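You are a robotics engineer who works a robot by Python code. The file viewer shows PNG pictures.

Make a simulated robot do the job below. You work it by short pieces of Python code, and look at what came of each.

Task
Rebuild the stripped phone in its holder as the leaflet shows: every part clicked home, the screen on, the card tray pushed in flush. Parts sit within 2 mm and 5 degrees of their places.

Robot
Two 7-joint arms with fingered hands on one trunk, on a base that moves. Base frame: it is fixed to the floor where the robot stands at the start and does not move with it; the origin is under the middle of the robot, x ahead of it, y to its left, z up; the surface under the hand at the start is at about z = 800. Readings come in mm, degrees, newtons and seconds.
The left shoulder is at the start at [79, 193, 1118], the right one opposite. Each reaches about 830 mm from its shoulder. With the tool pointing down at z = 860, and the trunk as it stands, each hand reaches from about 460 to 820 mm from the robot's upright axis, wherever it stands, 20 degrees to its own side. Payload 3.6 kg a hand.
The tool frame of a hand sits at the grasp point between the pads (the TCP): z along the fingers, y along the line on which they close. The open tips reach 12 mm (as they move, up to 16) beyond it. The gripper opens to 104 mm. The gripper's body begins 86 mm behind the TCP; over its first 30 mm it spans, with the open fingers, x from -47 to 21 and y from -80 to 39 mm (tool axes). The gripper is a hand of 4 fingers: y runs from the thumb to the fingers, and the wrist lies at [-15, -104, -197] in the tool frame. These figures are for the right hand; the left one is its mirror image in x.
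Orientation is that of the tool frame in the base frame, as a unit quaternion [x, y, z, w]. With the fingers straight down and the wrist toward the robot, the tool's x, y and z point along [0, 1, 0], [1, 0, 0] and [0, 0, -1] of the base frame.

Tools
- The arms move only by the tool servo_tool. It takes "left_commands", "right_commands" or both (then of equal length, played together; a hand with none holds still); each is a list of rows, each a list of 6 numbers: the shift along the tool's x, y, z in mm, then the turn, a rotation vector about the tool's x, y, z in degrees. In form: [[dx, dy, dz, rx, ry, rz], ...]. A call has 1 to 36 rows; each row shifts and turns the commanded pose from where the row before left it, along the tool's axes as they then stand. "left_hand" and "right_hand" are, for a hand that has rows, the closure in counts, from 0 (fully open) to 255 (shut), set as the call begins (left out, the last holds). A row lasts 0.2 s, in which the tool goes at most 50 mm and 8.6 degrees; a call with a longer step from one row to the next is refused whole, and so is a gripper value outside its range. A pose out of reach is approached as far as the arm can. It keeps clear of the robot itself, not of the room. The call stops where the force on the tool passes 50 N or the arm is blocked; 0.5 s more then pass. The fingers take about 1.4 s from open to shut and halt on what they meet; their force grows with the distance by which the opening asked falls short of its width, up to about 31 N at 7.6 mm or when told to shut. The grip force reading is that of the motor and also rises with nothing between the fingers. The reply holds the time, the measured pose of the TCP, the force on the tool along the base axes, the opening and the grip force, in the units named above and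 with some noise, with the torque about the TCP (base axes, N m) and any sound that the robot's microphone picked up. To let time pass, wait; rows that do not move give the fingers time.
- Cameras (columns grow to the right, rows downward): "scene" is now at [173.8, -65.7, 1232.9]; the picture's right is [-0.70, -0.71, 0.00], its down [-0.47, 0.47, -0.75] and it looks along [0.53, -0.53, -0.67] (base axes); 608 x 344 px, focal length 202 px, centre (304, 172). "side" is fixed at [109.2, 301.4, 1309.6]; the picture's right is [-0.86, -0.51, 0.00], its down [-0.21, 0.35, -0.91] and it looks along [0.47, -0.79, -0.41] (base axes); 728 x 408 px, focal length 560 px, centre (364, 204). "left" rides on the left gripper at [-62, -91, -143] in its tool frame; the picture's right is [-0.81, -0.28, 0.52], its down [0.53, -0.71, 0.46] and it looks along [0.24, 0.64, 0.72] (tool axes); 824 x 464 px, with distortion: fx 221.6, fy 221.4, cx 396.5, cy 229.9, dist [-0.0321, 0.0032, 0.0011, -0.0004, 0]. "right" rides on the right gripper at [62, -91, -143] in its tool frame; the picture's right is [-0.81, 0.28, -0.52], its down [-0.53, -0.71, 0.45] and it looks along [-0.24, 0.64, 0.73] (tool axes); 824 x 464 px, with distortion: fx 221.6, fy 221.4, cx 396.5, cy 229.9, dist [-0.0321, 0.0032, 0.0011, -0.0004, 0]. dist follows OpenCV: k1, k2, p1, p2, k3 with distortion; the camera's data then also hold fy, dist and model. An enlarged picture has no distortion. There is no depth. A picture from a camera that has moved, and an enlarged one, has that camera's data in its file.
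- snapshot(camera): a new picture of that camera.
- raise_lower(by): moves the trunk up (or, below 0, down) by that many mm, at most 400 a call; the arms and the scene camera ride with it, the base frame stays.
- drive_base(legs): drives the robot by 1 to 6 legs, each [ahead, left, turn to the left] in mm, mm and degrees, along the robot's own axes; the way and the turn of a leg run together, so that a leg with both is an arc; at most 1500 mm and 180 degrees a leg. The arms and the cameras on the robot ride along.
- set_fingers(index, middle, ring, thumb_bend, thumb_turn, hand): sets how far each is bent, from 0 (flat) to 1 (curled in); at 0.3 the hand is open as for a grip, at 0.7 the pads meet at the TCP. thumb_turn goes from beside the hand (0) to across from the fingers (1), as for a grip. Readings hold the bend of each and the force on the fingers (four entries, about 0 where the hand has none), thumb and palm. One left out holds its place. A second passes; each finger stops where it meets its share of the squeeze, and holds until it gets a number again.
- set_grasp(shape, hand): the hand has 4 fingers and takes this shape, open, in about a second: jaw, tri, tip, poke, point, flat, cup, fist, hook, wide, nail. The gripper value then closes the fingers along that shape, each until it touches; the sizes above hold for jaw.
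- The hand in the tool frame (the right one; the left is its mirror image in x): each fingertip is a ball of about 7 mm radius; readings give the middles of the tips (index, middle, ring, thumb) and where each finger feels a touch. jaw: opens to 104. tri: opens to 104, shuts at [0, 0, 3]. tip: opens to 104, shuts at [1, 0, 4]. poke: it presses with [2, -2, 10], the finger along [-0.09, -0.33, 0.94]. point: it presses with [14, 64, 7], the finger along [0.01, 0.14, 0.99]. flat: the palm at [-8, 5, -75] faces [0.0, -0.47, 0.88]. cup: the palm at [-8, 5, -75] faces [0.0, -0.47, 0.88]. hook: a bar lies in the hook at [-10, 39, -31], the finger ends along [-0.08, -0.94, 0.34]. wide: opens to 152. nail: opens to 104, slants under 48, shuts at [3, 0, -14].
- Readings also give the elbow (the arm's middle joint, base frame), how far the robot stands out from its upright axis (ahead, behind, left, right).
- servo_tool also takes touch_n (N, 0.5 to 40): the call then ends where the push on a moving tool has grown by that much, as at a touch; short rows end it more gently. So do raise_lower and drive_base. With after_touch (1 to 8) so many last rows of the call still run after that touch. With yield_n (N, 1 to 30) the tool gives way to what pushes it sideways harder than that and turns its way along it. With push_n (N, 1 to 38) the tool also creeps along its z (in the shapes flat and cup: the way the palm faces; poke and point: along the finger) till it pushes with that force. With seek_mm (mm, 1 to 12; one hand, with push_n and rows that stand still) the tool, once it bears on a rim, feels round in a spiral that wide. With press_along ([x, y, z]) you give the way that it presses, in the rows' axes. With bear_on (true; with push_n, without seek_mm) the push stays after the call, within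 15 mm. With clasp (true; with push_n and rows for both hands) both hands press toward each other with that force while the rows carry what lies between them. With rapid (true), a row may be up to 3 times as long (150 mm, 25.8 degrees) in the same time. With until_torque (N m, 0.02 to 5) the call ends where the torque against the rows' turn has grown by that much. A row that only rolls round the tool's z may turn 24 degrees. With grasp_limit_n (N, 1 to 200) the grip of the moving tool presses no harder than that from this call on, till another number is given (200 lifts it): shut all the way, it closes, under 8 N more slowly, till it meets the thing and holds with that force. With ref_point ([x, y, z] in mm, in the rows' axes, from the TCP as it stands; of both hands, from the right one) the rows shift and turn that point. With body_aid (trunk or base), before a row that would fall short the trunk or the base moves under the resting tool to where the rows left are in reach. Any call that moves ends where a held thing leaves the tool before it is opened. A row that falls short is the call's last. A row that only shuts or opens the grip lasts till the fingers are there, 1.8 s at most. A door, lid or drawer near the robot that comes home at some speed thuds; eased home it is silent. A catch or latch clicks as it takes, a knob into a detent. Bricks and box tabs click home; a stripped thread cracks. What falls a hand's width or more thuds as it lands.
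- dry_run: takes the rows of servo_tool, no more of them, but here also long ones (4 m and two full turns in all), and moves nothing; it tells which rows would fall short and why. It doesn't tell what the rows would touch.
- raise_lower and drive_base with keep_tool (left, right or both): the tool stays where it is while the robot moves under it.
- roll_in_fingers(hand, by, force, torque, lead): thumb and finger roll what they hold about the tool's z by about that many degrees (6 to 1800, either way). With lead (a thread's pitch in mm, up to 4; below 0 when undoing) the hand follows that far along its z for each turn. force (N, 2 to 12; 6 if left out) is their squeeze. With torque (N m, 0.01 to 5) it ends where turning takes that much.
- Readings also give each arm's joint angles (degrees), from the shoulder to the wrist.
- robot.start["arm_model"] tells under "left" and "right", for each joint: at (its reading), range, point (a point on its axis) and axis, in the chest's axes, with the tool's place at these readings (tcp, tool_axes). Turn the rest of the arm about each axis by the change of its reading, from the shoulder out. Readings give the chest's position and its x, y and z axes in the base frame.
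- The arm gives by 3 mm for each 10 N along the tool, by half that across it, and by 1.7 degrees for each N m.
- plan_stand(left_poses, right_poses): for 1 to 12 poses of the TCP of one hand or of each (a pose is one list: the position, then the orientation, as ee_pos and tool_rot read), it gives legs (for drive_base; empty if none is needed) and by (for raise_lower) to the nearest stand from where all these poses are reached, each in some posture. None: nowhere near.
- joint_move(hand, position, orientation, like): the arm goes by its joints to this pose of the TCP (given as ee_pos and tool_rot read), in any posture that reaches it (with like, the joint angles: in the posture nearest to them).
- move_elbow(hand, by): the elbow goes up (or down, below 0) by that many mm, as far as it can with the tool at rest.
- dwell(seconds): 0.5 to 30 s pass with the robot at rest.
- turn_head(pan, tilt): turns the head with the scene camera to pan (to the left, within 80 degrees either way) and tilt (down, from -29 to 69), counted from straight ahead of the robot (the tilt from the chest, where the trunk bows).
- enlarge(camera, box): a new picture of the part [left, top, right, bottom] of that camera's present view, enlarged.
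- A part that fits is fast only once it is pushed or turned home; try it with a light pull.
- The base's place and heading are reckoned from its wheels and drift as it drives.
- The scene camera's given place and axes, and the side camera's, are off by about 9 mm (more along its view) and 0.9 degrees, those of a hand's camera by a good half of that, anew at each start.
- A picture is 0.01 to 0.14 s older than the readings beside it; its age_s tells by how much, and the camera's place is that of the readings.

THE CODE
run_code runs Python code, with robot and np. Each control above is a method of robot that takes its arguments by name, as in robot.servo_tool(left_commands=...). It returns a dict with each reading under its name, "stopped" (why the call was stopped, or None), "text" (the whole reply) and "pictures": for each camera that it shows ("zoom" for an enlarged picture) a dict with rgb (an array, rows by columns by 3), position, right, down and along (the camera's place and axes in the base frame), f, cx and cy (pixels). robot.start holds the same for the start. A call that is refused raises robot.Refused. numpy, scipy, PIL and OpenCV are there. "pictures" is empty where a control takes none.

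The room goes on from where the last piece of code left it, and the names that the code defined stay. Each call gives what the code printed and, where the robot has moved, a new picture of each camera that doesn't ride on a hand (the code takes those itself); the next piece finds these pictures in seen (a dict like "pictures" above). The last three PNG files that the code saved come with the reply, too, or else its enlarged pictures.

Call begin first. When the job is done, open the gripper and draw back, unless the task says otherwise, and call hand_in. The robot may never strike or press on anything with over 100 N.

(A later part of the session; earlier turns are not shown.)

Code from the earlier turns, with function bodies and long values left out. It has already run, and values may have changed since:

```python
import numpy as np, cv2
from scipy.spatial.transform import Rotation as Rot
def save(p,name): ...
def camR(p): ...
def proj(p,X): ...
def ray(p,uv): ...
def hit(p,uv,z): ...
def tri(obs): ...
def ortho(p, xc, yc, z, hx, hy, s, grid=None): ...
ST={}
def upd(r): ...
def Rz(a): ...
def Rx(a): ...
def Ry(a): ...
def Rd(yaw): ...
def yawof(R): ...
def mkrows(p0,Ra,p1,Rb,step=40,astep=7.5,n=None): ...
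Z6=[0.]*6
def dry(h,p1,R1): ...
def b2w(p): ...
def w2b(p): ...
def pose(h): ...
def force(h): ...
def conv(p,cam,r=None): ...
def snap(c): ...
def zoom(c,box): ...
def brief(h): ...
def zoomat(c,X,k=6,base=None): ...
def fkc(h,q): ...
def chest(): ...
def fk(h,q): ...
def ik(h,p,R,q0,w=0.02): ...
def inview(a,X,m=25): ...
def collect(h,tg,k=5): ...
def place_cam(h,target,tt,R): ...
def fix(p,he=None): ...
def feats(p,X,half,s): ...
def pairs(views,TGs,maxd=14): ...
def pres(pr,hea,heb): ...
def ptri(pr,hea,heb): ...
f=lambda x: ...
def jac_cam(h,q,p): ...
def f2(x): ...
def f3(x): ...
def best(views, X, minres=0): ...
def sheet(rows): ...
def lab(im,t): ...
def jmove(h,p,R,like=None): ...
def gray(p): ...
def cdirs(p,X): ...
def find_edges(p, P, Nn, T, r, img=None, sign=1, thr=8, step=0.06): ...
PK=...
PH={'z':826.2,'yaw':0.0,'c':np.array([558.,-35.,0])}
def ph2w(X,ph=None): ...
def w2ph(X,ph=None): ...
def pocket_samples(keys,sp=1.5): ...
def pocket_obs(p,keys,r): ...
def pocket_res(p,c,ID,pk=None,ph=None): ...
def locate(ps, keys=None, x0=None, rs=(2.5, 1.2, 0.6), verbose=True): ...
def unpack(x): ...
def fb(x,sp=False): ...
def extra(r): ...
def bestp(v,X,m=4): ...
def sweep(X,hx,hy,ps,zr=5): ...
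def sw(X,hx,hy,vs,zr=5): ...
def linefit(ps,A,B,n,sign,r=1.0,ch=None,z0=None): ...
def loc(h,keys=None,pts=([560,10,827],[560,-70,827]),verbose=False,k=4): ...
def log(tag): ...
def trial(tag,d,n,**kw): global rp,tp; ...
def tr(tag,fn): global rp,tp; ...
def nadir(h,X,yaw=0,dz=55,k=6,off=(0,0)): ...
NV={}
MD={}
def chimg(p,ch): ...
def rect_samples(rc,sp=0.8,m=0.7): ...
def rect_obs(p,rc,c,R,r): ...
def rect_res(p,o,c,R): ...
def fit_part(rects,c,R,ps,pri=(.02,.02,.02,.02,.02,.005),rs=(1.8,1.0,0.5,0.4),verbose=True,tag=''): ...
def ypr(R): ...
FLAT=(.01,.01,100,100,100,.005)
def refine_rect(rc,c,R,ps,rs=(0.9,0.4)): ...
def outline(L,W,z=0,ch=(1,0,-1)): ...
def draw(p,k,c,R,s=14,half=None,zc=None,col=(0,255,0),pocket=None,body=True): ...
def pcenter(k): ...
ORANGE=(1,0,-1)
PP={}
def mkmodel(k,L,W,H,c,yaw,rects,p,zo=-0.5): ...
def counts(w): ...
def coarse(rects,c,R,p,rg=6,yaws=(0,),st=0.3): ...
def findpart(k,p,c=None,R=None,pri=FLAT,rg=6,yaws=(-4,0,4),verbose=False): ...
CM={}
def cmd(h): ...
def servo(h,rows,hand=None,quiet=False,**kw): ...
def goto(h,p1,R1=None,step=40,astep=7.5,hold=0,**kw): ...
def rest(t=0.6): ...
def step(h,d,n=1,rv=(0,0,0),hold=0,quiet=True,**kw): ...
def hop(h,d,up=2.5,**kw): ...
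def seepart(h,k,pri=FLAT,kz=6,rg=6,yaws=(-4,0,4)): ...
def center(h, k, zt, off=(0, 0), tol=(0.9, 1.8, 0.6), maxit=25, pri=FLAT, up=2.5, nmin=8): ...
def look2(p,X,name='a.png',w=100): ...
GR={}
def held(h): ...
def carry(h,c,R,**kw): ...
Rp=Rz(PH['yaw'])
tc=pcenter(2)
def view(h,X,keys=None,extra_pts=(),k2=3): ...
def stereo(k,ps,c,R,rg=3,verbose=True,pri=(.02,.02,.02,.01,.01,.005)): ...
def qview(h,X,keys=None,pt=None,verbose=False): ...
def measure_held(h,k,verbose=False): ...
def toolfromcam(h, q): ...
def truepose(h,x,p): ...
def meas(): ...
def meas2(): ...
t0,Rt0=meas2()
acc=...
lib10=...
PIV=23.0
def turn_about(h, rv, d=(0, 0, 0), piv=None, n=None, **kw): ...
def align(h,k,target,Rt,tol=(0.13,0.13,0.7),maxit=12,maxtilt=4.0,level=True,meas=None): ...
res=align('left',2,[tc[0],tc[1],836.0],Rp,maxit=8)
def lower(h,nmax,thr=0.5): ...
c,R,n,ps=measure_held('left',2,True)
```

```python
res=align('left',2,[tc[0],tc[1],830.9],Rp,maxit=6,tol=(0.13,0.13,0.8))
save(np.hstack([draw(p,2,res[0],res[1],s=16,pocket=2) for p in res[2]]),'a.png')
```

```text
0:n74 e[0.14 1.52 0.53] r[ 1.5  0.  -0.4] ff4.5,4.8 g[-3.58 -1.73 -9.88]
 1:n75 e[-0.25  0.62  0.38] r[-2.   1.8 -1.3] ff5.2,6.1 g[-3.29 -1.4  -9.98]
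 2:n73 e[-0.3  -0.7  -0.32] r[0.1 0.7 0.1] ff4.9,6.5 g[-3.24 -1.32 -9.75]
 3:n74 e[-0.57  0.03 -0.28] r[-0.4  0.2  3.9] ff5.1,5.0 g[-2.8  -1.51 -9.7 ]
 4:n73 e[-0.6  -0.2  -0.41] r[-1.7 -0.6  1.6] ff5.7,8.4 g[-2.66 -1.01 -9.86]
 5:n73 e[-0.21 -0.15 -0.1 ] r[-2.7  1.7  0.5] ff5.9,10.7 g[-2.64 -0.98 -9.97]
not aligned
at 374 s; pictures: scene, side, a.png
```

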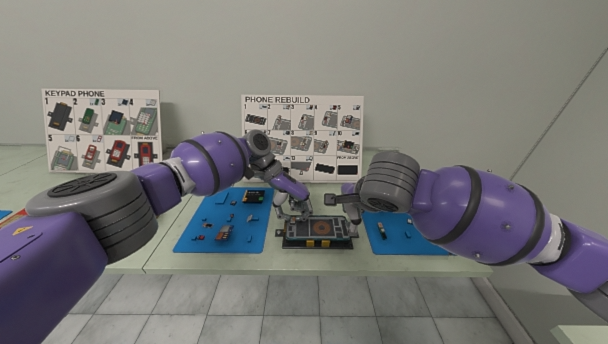

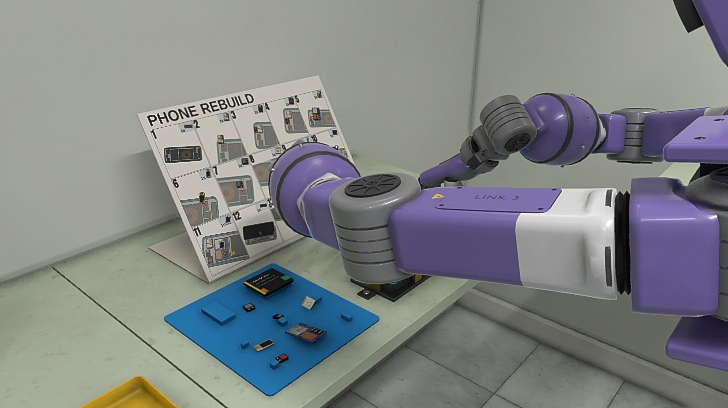

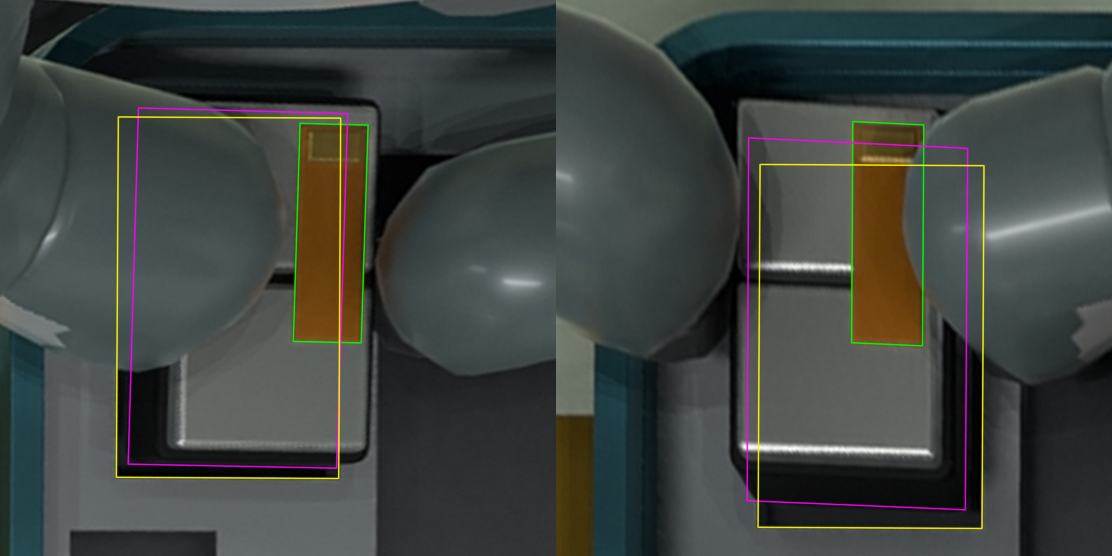

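```python
step('left',[0,0,2],2)
res=align('left',2,[tc[0],tc[1],832.8],Rp,maxit=8,tol=(0.13,0.13,0.7))
save(np.hstack([draw(p,2,res[0],res[1],s=16,pocket=2) for p in res[2]]),'a.png')
```

```text
0:n74 e[1.19 0.29 0.75] r[ 1.6  1.  -4.6] ff5.2,5.2 g[-3.05 -1.63 -9.4 ]
 1:n73 e[ 0.69 -0.47 -0.2 ] r[ 3.1  1.  -0.3] ff5.2,5.2 g[-3.05 -1.64 -9.38]
 2:n74 e[-0.37 -0.4  -0.52] r[ 1.2  0.  -0.3] ff5.1,5.1 g[-3.13 -1.77 -9.55]
 3:n78 e[-0.29 -0.69 -0.78] r[ 5.8 -1.   1.7] ff4.3,4.4 g[-2.75 -2.87 -9.29]
 4:n82 e[-0.52 -0.05  0.15] r[ 5.1 -1.2  0.2] ff4.3,4.4 g[-2.75 -3.1  -9.29]
 5:n84 e[ 0.45 -0.13 -0.17] r[-1.2  0.2  1.4] ff5.6,5.9 g[-2.91 -2.62 -9.35]
 6:n81 e[-1.    1.26  0.16] r[-6.4  0.1  0.5] ff4.6,4.7 g[-2.63 -1.87 -9.25]
 7:n76 e[-0.46 -0.04  0.1 ] r[-5.2  0.5  0.2] ff4.5,4.8 g[-2.59 -1.61 -9.17]
not aligned
at 384 s; pictures: scene, side, a.png
```

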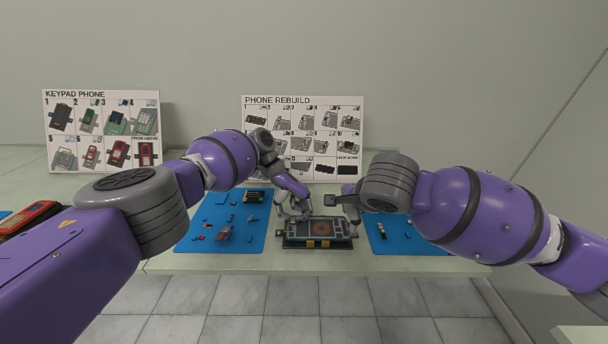

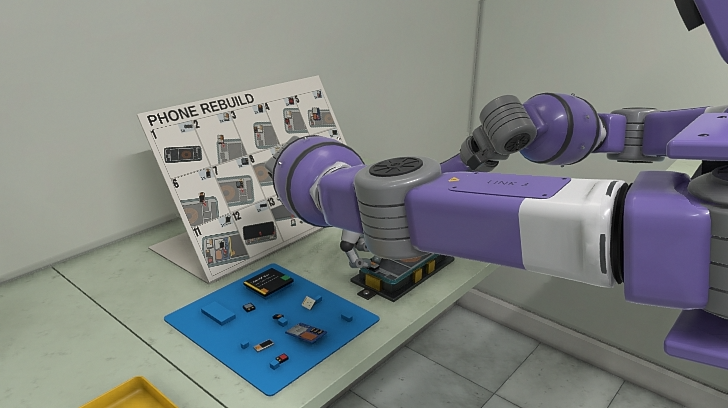

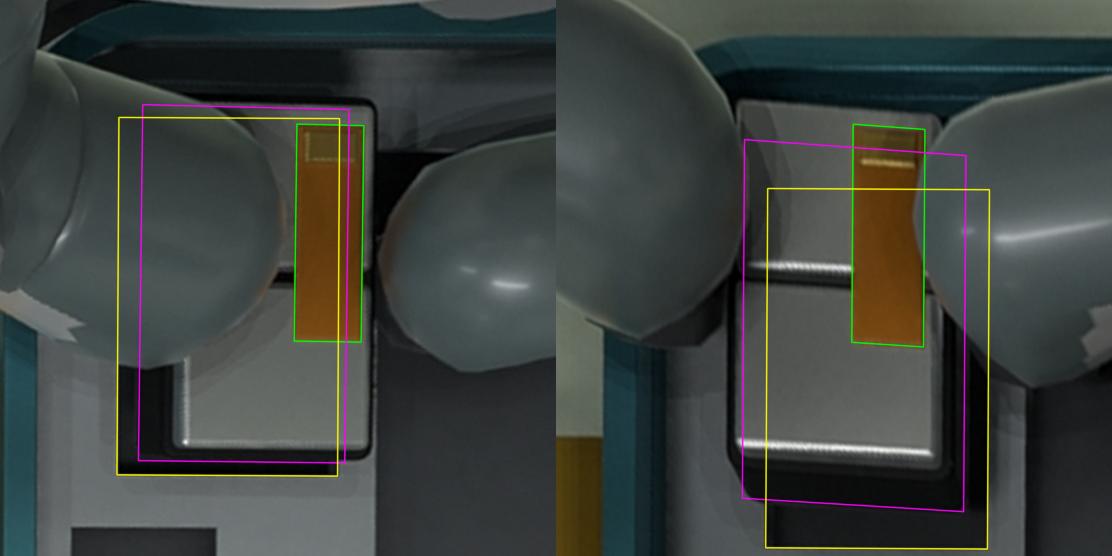

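```python
res=align('left',2,[tc[0],tc[1],832.8],Rp,maxit=4,tol=(0.2,0.2,0.8),maxtilt=6)
c,R,ps=res; print(brief('left'))
def settle_look(k,c=None,R=None,name='a.png',rg=4,pk=None):
    pk=pk or k
    c=pcenter(pk)+[0,0,MD[k]['H']-1.6] if c is None else c; R=Rz(PH['yaw']) if R is None else R
    rest(0.5); ps=[qview('left',c),qview('right',c)]
    c2,R2,n=stereo(k,ps,c,R,rg=rg); cb=c2-R2[:,2]*MD[k]['H']
    print('bottom centre - pocket',np.round(cb-pcenter(pk),2),'ypr',np.round(ypr(R2)-[PH['yaw'],0,0],1))
    a=np.hstack([draw(p,k,c2,R2,s=460/2/(max(MD[k]['L'],MD[k]['W'])/2+6)+1e-6,pocket=pk)[:459,:459] for p in ps])
    b=np.hstack([p['rgb'][:459,182:641] for p in ps]); save(np.hstack([a[:,459:],b]),name)
    return c2,R2,ps
e=np.abs((c-R[:,2]*2.3-tc)[:2]).max()
if e<0.5:
    servo('left',[Z6]*4,hand=218)
    c2,R2,ps=settle_look(2)
```

```text
0:n74 e[ 0.07 -0.59  0.16] r[-1.1 -1.6  0.4] ff4.5,4.6 g[-2.6  -1.62 -9.16]
 1:n74 e[1.42 0.15 0.07] r[ 1.5 -0.9 -4. ] ff5.5,5.7 g[-3.1  -1.55 -9.13]
 2:n75 e[-0.07 -0.03  0.18] r[-0.9  0.1 -0.2] ff5.5,5.6 g[-3.14 -1.68 -9.25]
ok
left t=386.8 p=[577.8  25.9 825.5] yaw=-92.3 z=[-0.334  0.109 -0.936] F=[-0.3  0.2 -0.1] w=7.5 g=5.0 ff=[5.5, 0.0, 0.0, 0.1, 5.6, 0.0] stop=None
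left t=388.3 p=[577.8  25.9 825.5] yaw=-92.3 z=[-0.334  0.109 -0.936] F=[ 0.1 -0.1 -0.9] w=15.3 g=0.1 ff=[0.0, 0.0, 0.0, 0.0, 0.0, 0.0] stop=None 
ray miss [0.06, 0.06]
part2 fit c [577.91  27.17 830.53] ypr [-0.78  0.31 -0.41] n [42, 42] inl 84 med 0.010
bottom centre - pocket [ 0.02  0.07 -1.03] ypr [-0.5  0.3 -0.4]
at 389 s; pictures: scene, side, a.png
```

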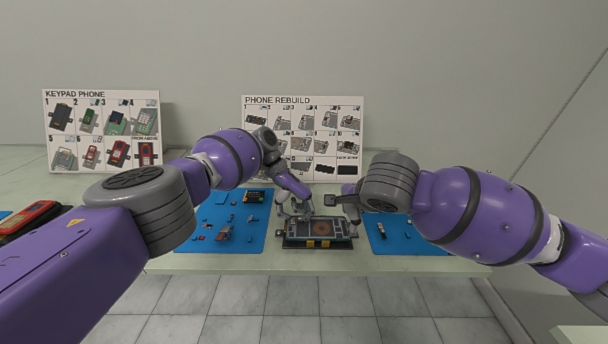

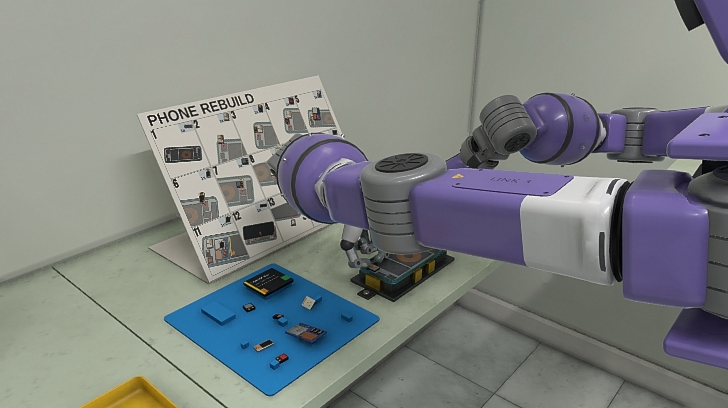

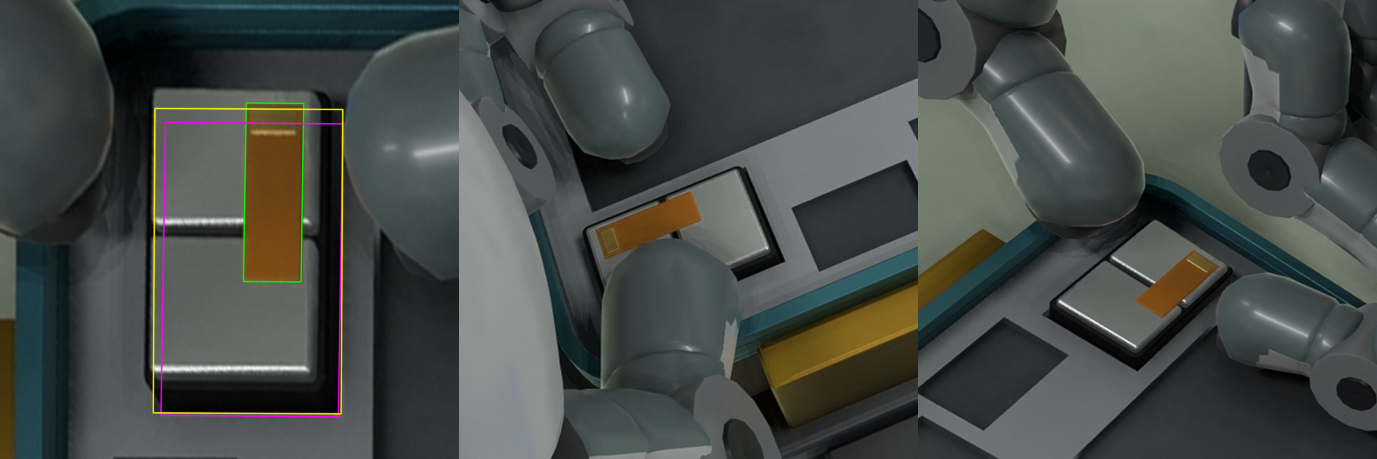

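```python
PP[2]=(c2,R2); FREE=[k for k in PK if k!=2]
POKE={'left':np.array([-2.3,-1.0,9.5]),'right':np.array([2.3,-1.0,9.5])}
def tcp_true(h,X=None):
    rest(0.5); q=qview(h,pcenter(5) if X is None else X); return q['true']
def fine_goto(h,p,R,X=None):
    goto(h,p,R,quiet=True); t,Rt=tcp_true(h,X); e=np.round(np.asarray(p)-t)
    if np.any(e): step(h,e,1)
    CM[h]=[t+e,0.15]
    return t+e
def press(h,X,R,F=10,hover=4,depth=10,lift=True):
    p=np.asarray(X,float)+[0,0,hover]-R@POKE[h]
    goto(h,p+[0,0,8],R,quiet=True); fine_goto(h,p,R,X)
    r=step(h,[0,0,-depth],int(depth*2),touch_n=F,quiet=False); r=rest(0.5); print('   ',brief(h),extra(r))
    if lift: step(h,[0,0,12],2)
step('left',[0,0,25],2)
goto('left',[577,27,865],Rd(-90),quiet=True)
upd(robot.set_grasp(shape='poke',hand='left')); print(ST['left_fingertips'])
press('left',c2,Rd(-90),F=8,lift=False)
ps=[qview('left',c2),qview('right',c2)]; save(np.hstack([p['rgb'] for p in ps]),'a.png'); print(ps[0]['true'][0])
```

```text
[[-1.9, 3.5, 4.2], [7.8, -2.8, -41.8], [25.4, -6.3, -52.2], [-11.5, -0.1, -39.3]]
left t=399.0 p=[580.3  23.6 842.1] yaw=-89.9 z=[-0.004 -0.    -1.   ] F=[-0.7 -0.2  2.3] w=0.0 g=0.1 ff=[3.2, 0.1, 0.0, 0.1, 0.1, 0.0] stop=stopped in row 20 (left hand): the force on the tool changed by as much as  heard: snap | 
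    left t=399.5 p=[580.5  23.2 841.9] yaw=-89.9 z=[-0.004 -0.    -1.   ] F=[ 0.9 -0.5  3.2] w=0.0 g=0.1 ff=[2.9, 0.0, 0.0, 0.1, 0.0, 0.1] stop=None 
[580.532  25.27  841.196]
at 400 s; pictures: scene, side, a.png
```

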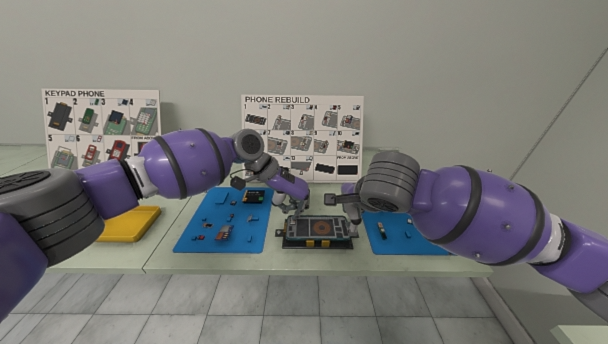

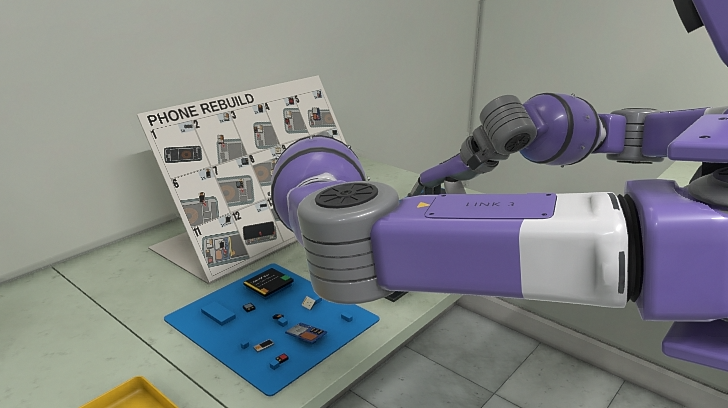

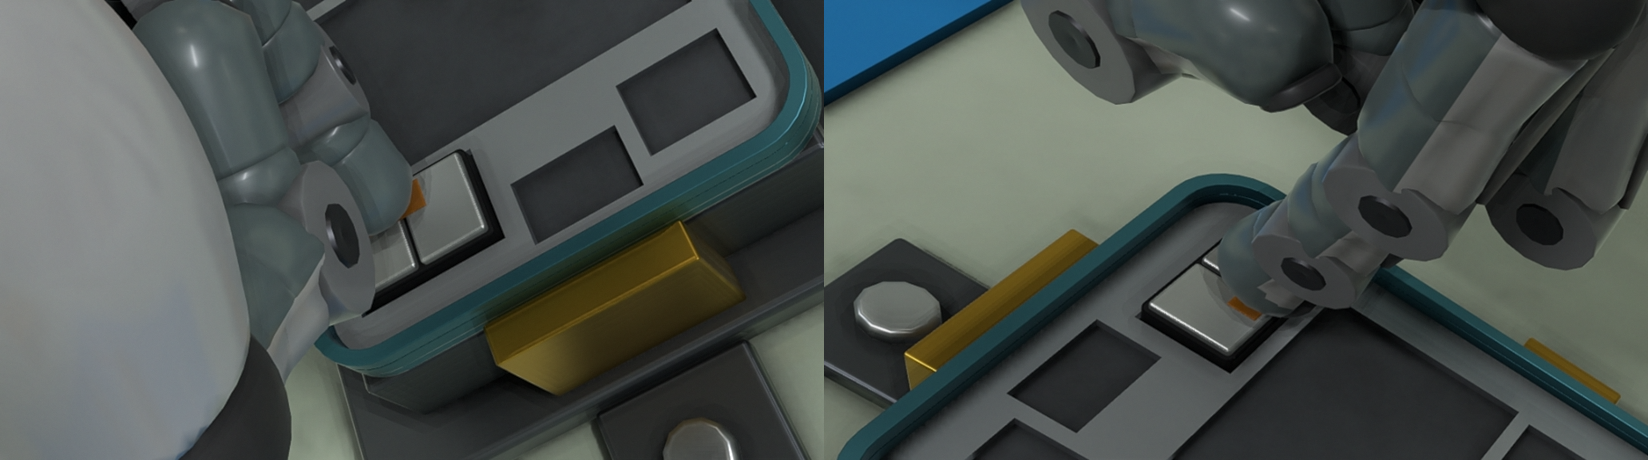

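```python
step('left',[0,0,12],2); step('left',[0,25,15],2); rest(); print(ST['left_fingertips'])
c2,R2,ps=settle_look(2,name='a.png'); PP[2]=(c2,R2)
step('left',[0,0,20],2)
goto('left',[600,150,890],Rd(-45),quiet=True)
upd(robot.set_grasp(shape='nail',hand='left'))
servo('left',[Z6]*2,hand=190,quiet=True)
NV[3]=nadir('left',[614,204,809.5],yaw=0,dz=55)
NV['3b']=nadir('left',[614,204,809.5],yaw=-90,dz=50,off=(-70,0)) 
save(sheet([[ortho(NV[3],612,205,809.8,15,15,15,2),ortho(NV['3b'],612,205,809.8,15,15,15,2),ortho(bestp(('left',3),[612,205,809]),612,205,809.8,15,15,15,2)]]),'b.png')
```

```text
[[-2.8, -2.4, 1.7], [9.4, -4.2, -47.0], [25.1, -7.6, -55.5], [-6.2, -3.1, -41.3]]
ray miss [0.04, 0.04]
part2 fit c [577.7   27.15 830.59] ypr [-0.8   0.37 -0.26] n [38, 42] inl 78 med 0.014
bottom centre - pocket [-0.18  0.06 -0.97] ypr [-0.5  0.4 -0.3]
at 414 s; pictures: scene, side, a.png, b.png
```

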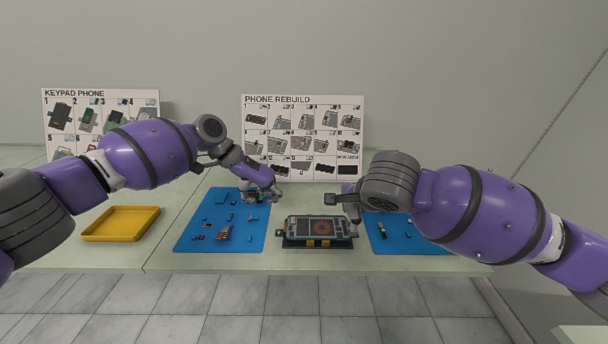

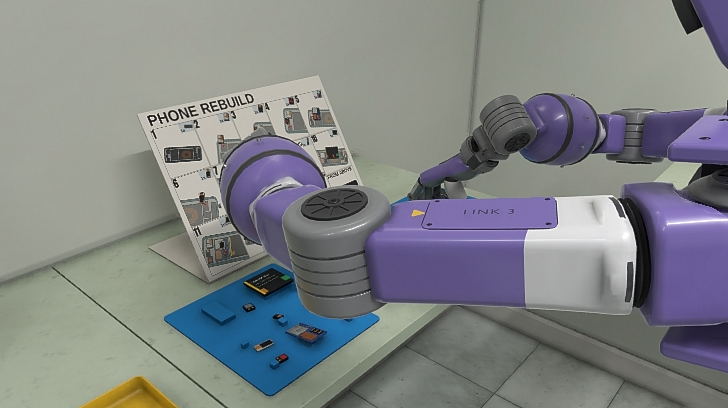

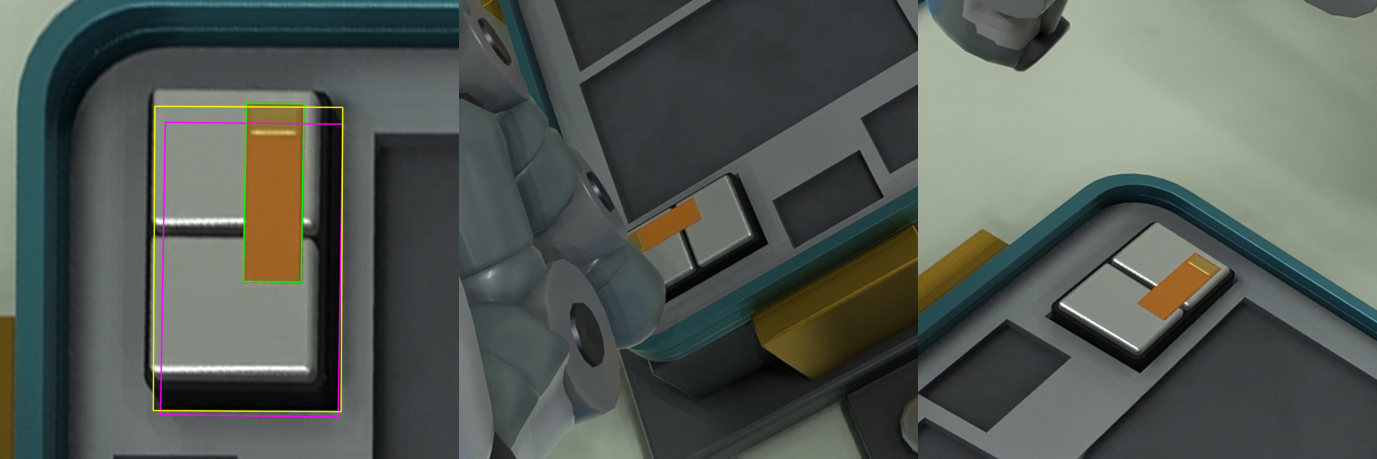

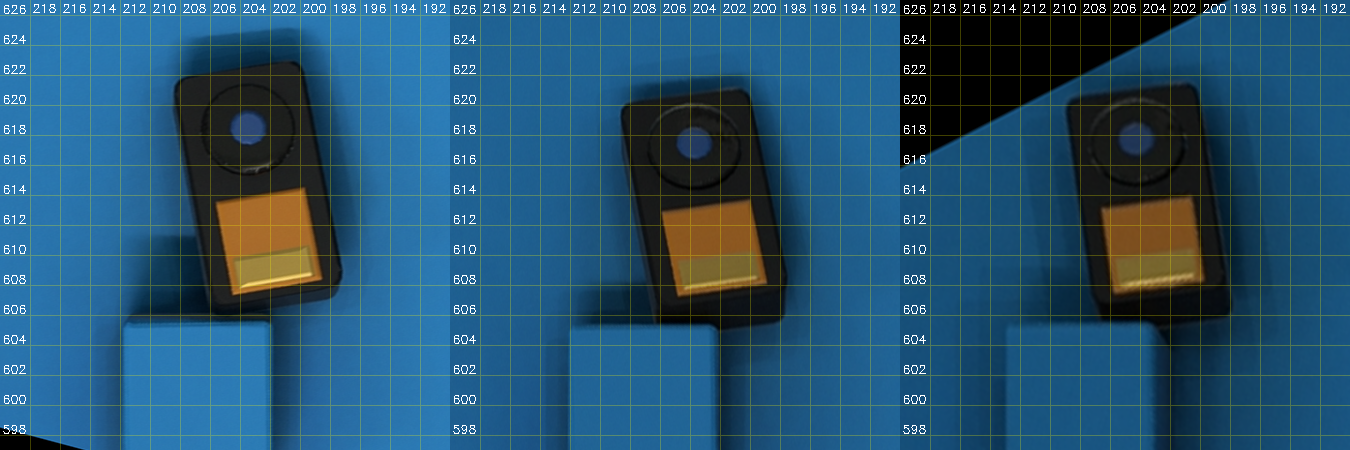

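```python
MD[2]['H']=5.2
POKE['left']=np.array([-2.6,-2.0,8.7])
goto('left',[617,204,850],Rd(-45),quiet=True)
upd(robot.set_grasp(shape='poke',hand='left')); rest(1.5); print(ST['left_fingertips'])
R=Rd(-45)
goto('left',np.array([616.5,203.5,815])-R@POKE['left'],R)
step('left',[0,0,-9],18,touch_n=1.5,quiet=False); rest(); print(brief('left'))
p=fix(zoomat('left',[615,204,808],6)); look2(p,[615,204,808])
```

```text
[[-1.4, 0.6, 3.5], [9.3, -4.0, -47.0], [25.2, -6.7, -55.2], [-7.1, -2.4, -40.4]]
left t=419.2 p=[620.1 203.9 823.1] yaw=-45.3 z=[-0.004 -0.    -1.   ] F=[-0.2  0.6  0.4] w=0.1 g=0.0 ff=[0.0, 0.0, 0.1, 0.0, 0.0, 0.0] stop=None 
left t=422.6 p=[619.9 203.4 817.8] yaw=-45.2 z=[-0.003  0.001 -1.   ] F=[ 0.2 -0.7  1.1] w=0.1 g=0.1 ff=[0.5, 0.0, 0.1, 0.0, 0.0, 0.1] stop=stopped in row 15 (left hand): the force on the tool changed by as much as  
left t=423.3 p=[619.9 203.5 817.8] yaw=-45.2 z=[-0.003  0.001 -1.   ] F=[ 0.  -1.1  0.7] w=0.1 g=0.1 ff=[0.4, 0.0, 0.0, 0.1, 0.0, 0.0] stop=None
at 423 s; pictures: scene, side, a.png
```

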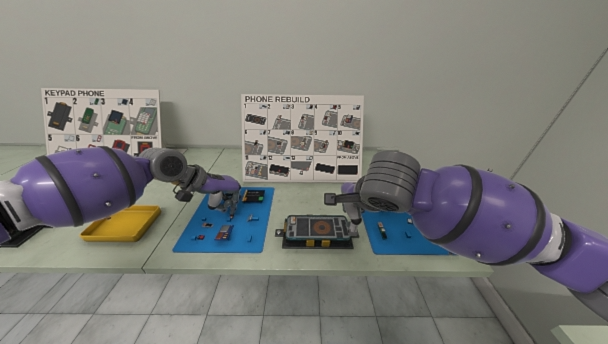

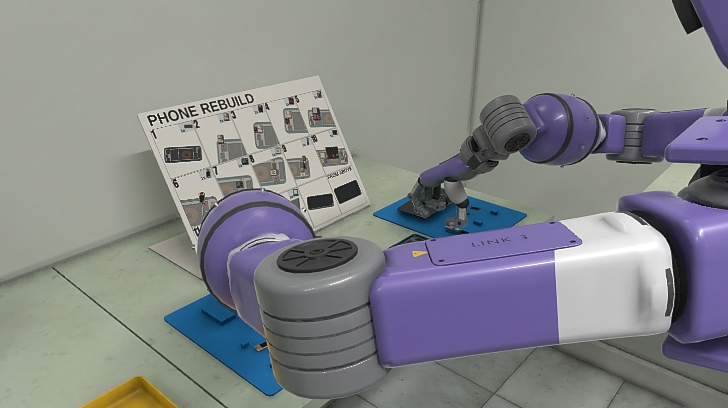

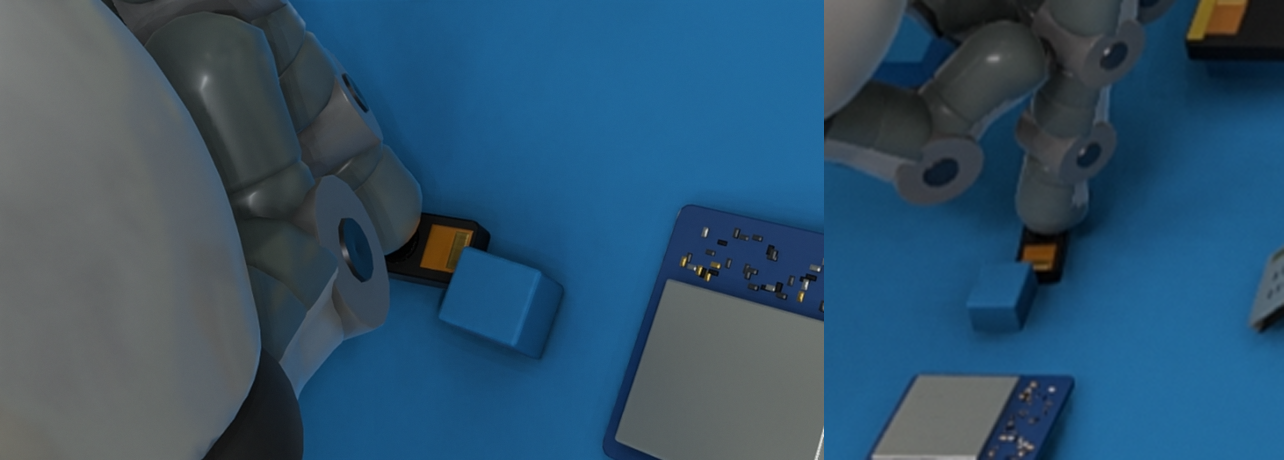

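```python
step('left',[0,0,-1],1); rest(); print(brief('left'))
step('left',[18,4,0],12,quiet=False)
step('left',[0,0,25],3)
upd(robot.set_grasp(shape='nail',hand='left')); servo('left',[Z6]*2,hand=195,quiet=True)
NV[3]=nadir('left',[630,207,807.5],yaw=0,dz=55)
save(ortho(NV[3],626,207,807.5,22,22,14,2),'a.png')
```

```text
left t=424.2 p=[620.1 203.7 817.7] yaw=-45.3 z=[-0.002 -0.001 -1.   ] F=[-0.2  0.2  2. ] w=0.1 g=0.1 ff=[2.2, 0.0, 0.0, 0.1, 0.0, 0.0] stop=None
left t=427.2 p=[636.7 208.7 817.3] yaw=-44.8 z=[-0.003  0.001 -1.   ] F=[0.5 0.9 0.3] w=0.1 g=0.1 ff=[0.0, 0.0, 0.0, 0.1, 0.0, 0.0] stop=None
at 434 s; pictures: scene, side, a.png
```

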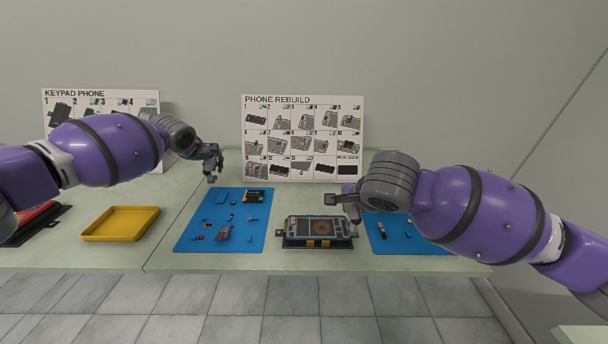

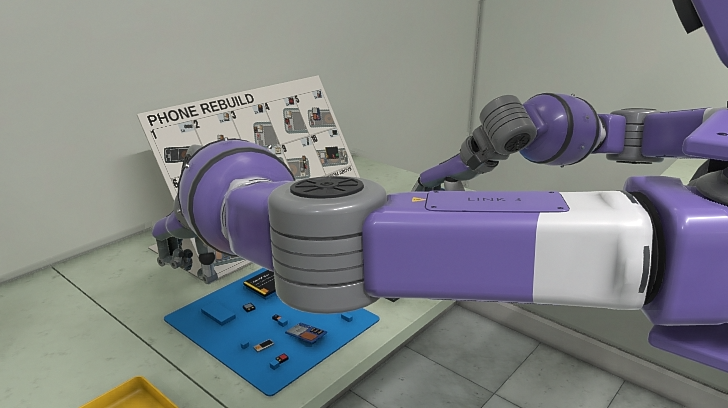

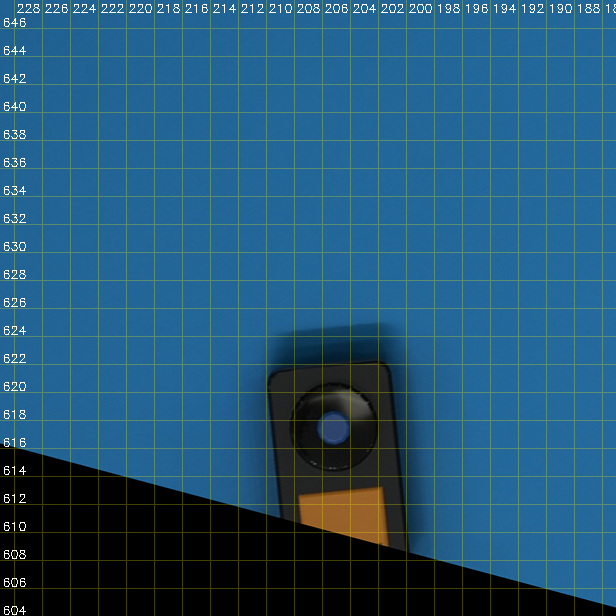

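```python
NV[3]=nadir('left',[614,205,807.3],yaw=0,dz=55)
mkmodel(3,16,9,4.2,[614,204.8,807.3],185.5,[{'r':[1.0,7.3,-3,3],'ch':ORANGE,'e':(0,1,2,3)}],NV[3])
c,R=PP[3]
pb=nadir('left',[614,205,807.3],yaw=60,dz=55,off=(-20,-100))
fit_part(MD[3]['rects'],*coarse(MD[3]['rects'],c,R,pb),[pb],pri=(.01,.01,100,.005,.005,.005))
save(np.hstack([draw(NV[3],3,c,R,s=16),draw(pb,3,*findpart(3,pb)[:2],s=16)]),'a.png')
```

```text
outline3 fit c [613.9  204.65 807.3 ] ypr [-174.34    0.      0.  ] n [62] inl 62 med 0.037
  outline [-7.96, 7.43, -4.46, 4.47]
   [[1.0, 7.4, -3.01, 3.01]]
 fit c [615.07 205.12 807.3 ] ypr [-174.45    1.39   -1.99] n [30] inl 30 med 0.019
at 438 s; pictures: scene, side, a.png
```

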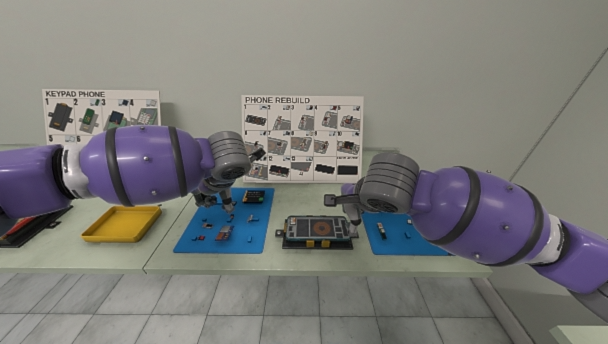

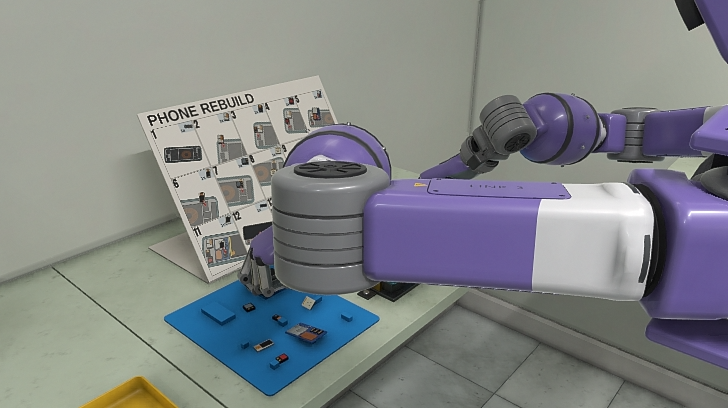

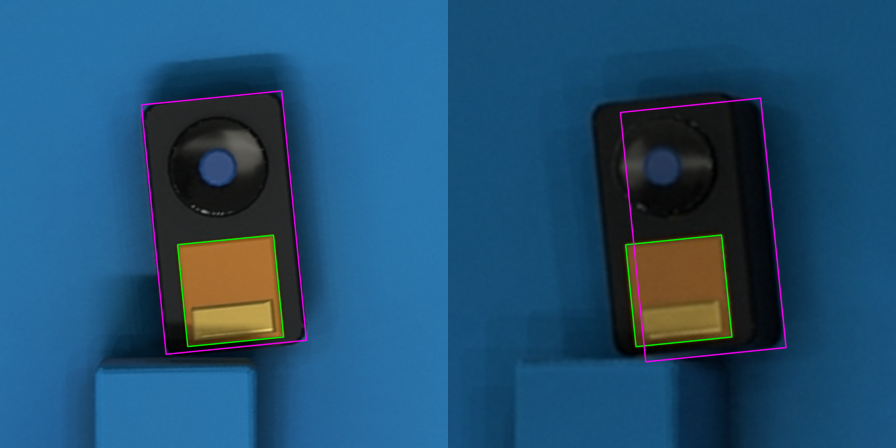

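```python
lib11=r'''
NAIL={'left':np.array([-3.0,-0.6,-6.2]),'right':np.array([3.0,-0.6,-6.2])}   # middle between the nails' undersides, tool frame
def ncounts(w): return int(round(np.interp(w,[0,3.9,16.5,25.4,35.5,48],[255,245,215,190,170,138])))
def relpart(h,k,pri=FLAT,rg=6,yaws=(-3,0,3),kz=6):
    rest(0.5); c,R=PP[k]; p=fix(zoomat(h,c,kz)); c2,R2,n=findpart(k,p,pri=pri,rg=rg,yaws=yaws)
    tp,tR=toolfromcam(h,p); return c2,R2,n,tp,tR,p
def hover_on(h,k,R,zs,off=(0,0),clear=6,tol=0.75,pri=FLAT,kz=6):
    # nails' middle over the part's centre + off (part axes); nails `clear` above the level zs
    for it in range(6):
        c2,R2,n,tp,tR,p=relpart(h,k,pri,kz=kz)
        if n<8: print('LOST',n); return None
        X=c2+R2[:,:2]@np.array(off,float); X[2]=zs+clear
        e=X-(tp+tR@NAIL[h]); print(f' {it}:n{n} e{np.round(e,1)} dyaw {(ypr(R2)[0]-yawof(tR)):.1f}',end=';')
        if np.abs(e[:2]).max()<tol and abs(e[2])<1.6: print(' ok'); return c2,R2,p
        step(h,np.round(e),2)
    print('?'); return c2,R2,p
def approach(h,k,hyaw,width,zs,off=(0,0),gap=8,ztravel=850,clear=6,pri=FLAT,R=None,kz=6):
    c,Rp_=PP[k]; R=Rd(hyaw) if R is None else R; X=c+Rp_[:,:2]@np.array(off,float)
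    p=cmd(h)
    if p[2]<ztravel-5: goto(h,[p[0],p[1],ztravel],quiet=True)
    X[2]=zs+clear+8; T=X-R@NAIL[h]
    goto(h,[T[0],T[1],ztravel],R,quiet=True,hand=ncounts(width-5.3+gap))
    goto(h,T,R,quiet=True,step=20)
    return hover_on(h,k,R,zs,off,clear,pri=pri,kz=kz)
def touchdown(h,d=9,F=1.5):
    step(h,[0,0,-d],int(d*2),touch_n=F); rest(0.5); ff=ST[h+'_finger forces']; print('  down',brief(h))
def grip(h,k,F=5,lift=8,pri=FLAT):
    c2,R2,n,tp,tR,p=relpart(h,k,pri); print('  before',n,np.round(tR.T@(c2-tp),2))
    servo(h,[Z6]*6,hand=255,grasp_limit_n=F,quiet=True); rest(); print('  shut',brief(h))
    GR[h]=(tR.T@(c2-tp),tR.T@R2)
    if lift: step(h,[0,0,lift],4); rest(); print('  lifted',brief(h))
    p=fix(zoomat(h,held(h)[0],6)); tp,tR=toolfromcam(h,p); c,R=tp+tR@GR[h][0],tR@GR[h][1]
    c3,R3,n=findpart(k,p,c,R,rg=3); print('  in hand',n,np.round(tR.T@(c3-tp),2),np.round(ypr(R3)-ypr(R),1))
    if n>=10: GR[h]=(tR.T@(c3-tp),tR.T@R3)
    look2(p,c3); return p
'''
open('lib11.py','w').write(lib11); exec(lib11)
res=approach('left',3,-84.5,9,803,off=(-1.5,0))
look2(res[2],res[0])
```

```text
0:n28 e[ 0.2  0.1 -8.9] dyaw -90.0; 1:n26 e[ 0.  -0.6  1.3] dyaw -89.5; ok
at 445 s; pictures: scene, side, a.png
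```

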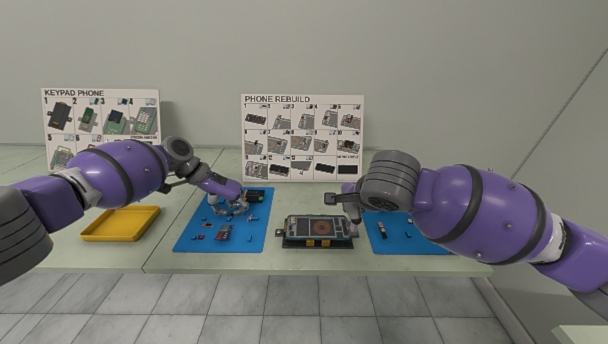

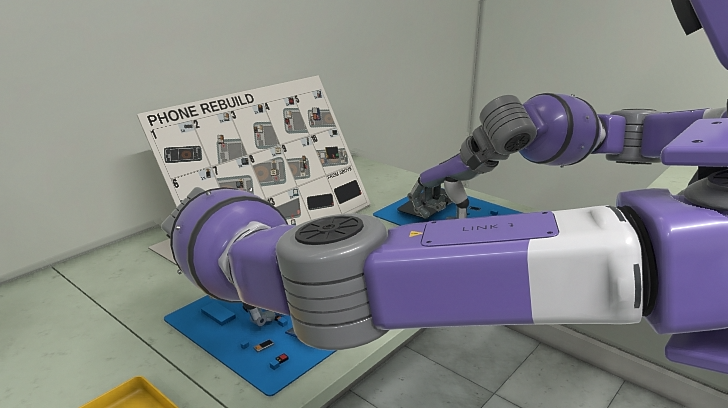

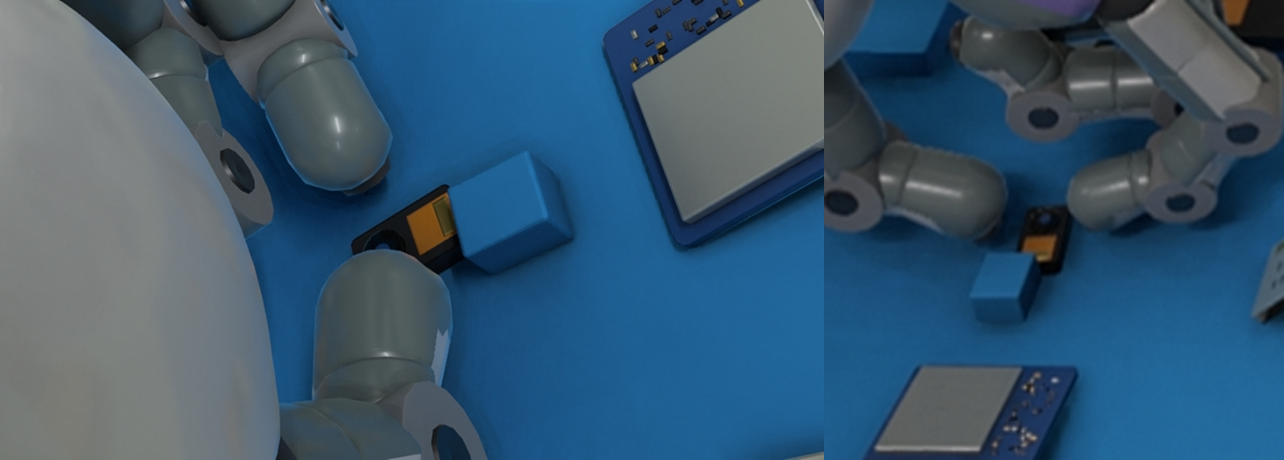

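```python
touchdown('left')
servo('left',[Z6]*6,hand=255,grasp_limit_n=5,quiet=True); rest(); print(brief('left'))
c2,R2,n,tp,tR,p=relpart('left',3); print(n,tR.T@(c2-tp)); GR['left']=(tR.T@(c2-tp),tR.T@R2)
step('left',[1,0,0],1); step('left',[1,0,14],5); rest(); print(brief('left'))
p=fix(zoomat('left',held('left')[0],6)); look2(p,held('left')[0])
```

```text
left t=448.2 p=[618.  205.1 796.7] yaw=-84.5 z=[-0.001  0.006 -1.   ] F=[-1.   0.1  1.2] w=11.4 g=0.0 ff=[1.3, 0.0, 0.1, 0.0, 0.0, 0.0] stop=stopped in row 13 (left hand): the force on the tool changed by as much as  
  down left t=448.7 p=[618.1 205.2 796.7] yaw=-84.5 z=[-0.001  0.006 -1.   ] F=[-0.5 -0.2  1.7] w=11.4 g=0.1 ff=[1.2, 0.1, 0.0, 0.1, 0.1, 0.0] stop=None
left t=451.1 p=[618.3 205.3 796.5] yaw=-84.5 z=[-0.001  0.006 -1.   ] F=[-0.   0.6  1.1] w=5.1 g=5.0 ff=[4.1, 0.0, 0.0, 0.0, 4.4, 0.0] stop=None
18 [ -4.038  -0.491 -10.354]
left t=453.8 p=[618.8 205.1 809.9] yaw=-84.5 z=[-0.001  0.006 -1.   ] F=[-0.1 -0.5  0.5] w=5.0 g=4.7 ff=[3.9, 0.1, 0.0, 0.0, 3.8, 0.0] stop=None
at 454 s; pictures: scene, side, a.png
```

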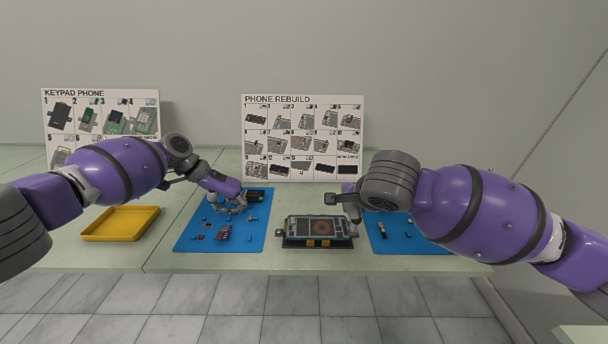

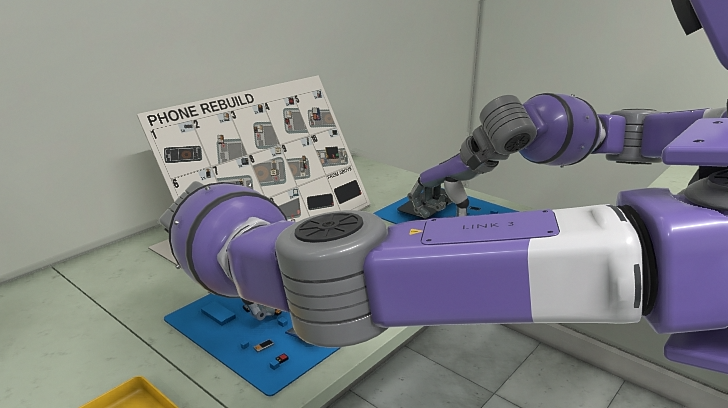

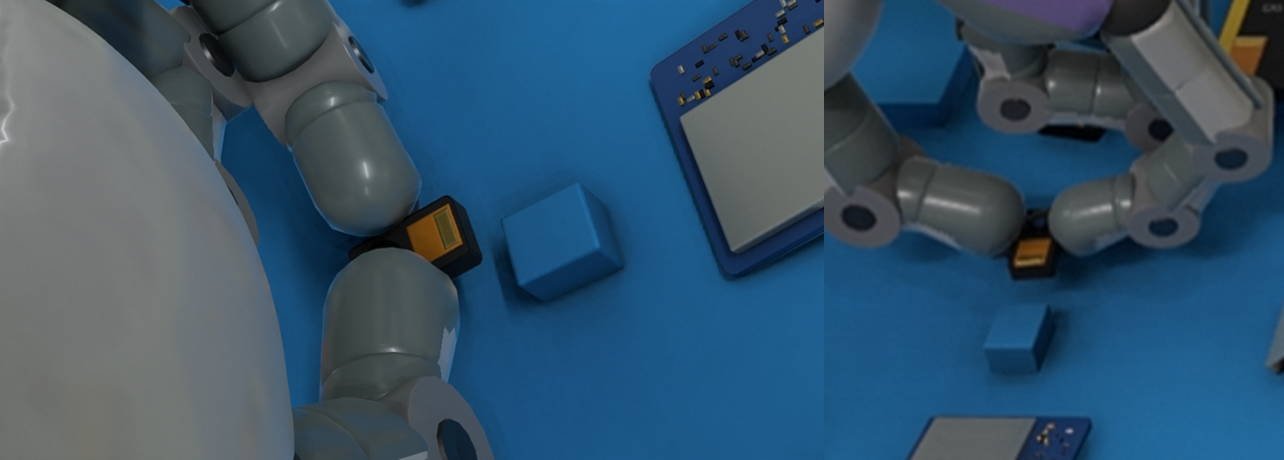

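```python
goto('right',[560,-280,920],Rd(0),quiet=True)
step('left',[0,0,55],3)
print(dry('left',[672,30,865],Rd(45)))
goto('left',[640,120,865],Rd(-10),quiet=True)
goto('left',[672,30,865],Rd(45)); print(ST['left_joint angles'])
goto('left',[672,30,802],Rd(45),step=20,quiet=True)
touchdown('left',12)
c,R=held('left'); p=fix(zoomat('left',c,6)); look2(p,c)
```

```text
every row is in reach
left fingertips at the last pose, as now bent (base frame): [[612.0, -431.0, 879.0], [596.0, -427.0, 922.0], [585.0, -414.0, 929.0], [596.0, -441.0, 880.0]]
left t=460.7 p=[671.   29.2 864. ] yaw=45.0 z=[-0.01   0.003 -1.   ] F=[-0.3  0.6  0.3] w=4.7 g=4.7 ff=[3.5, 0.0, 0.1, 0.0, 3.6, 0.0] stop=None 
[122.8, 1.9, -104.5, 55.8, 62.7, -86.0, 102.7]
left t=466.0 p=[672.   31.2 795.3] yaw=45.0 z=[ 0.005 -0.004 -1.   ] F=[-0.3 -0.6  0.4] w=4.8 g=5.4 ff=[4.2, 0.1, 0.1, 0.2, 4.8, 0.1] stop=stopped in row 18 (left hand): the force on the tool changed by as much as  
  down left t=466.5 p=[672.   31.1 795.4] yaw=45.0 z=[ 0.005 -0.004 -1.   ] F=[-0.4  0.9  0.3] w=4.8 g=4.9 ff=[4.2, 0.0, 0.0, 0.0, 4.5, 0.0] stop=None
at 466 s; pictures: scene, side, a.png
```

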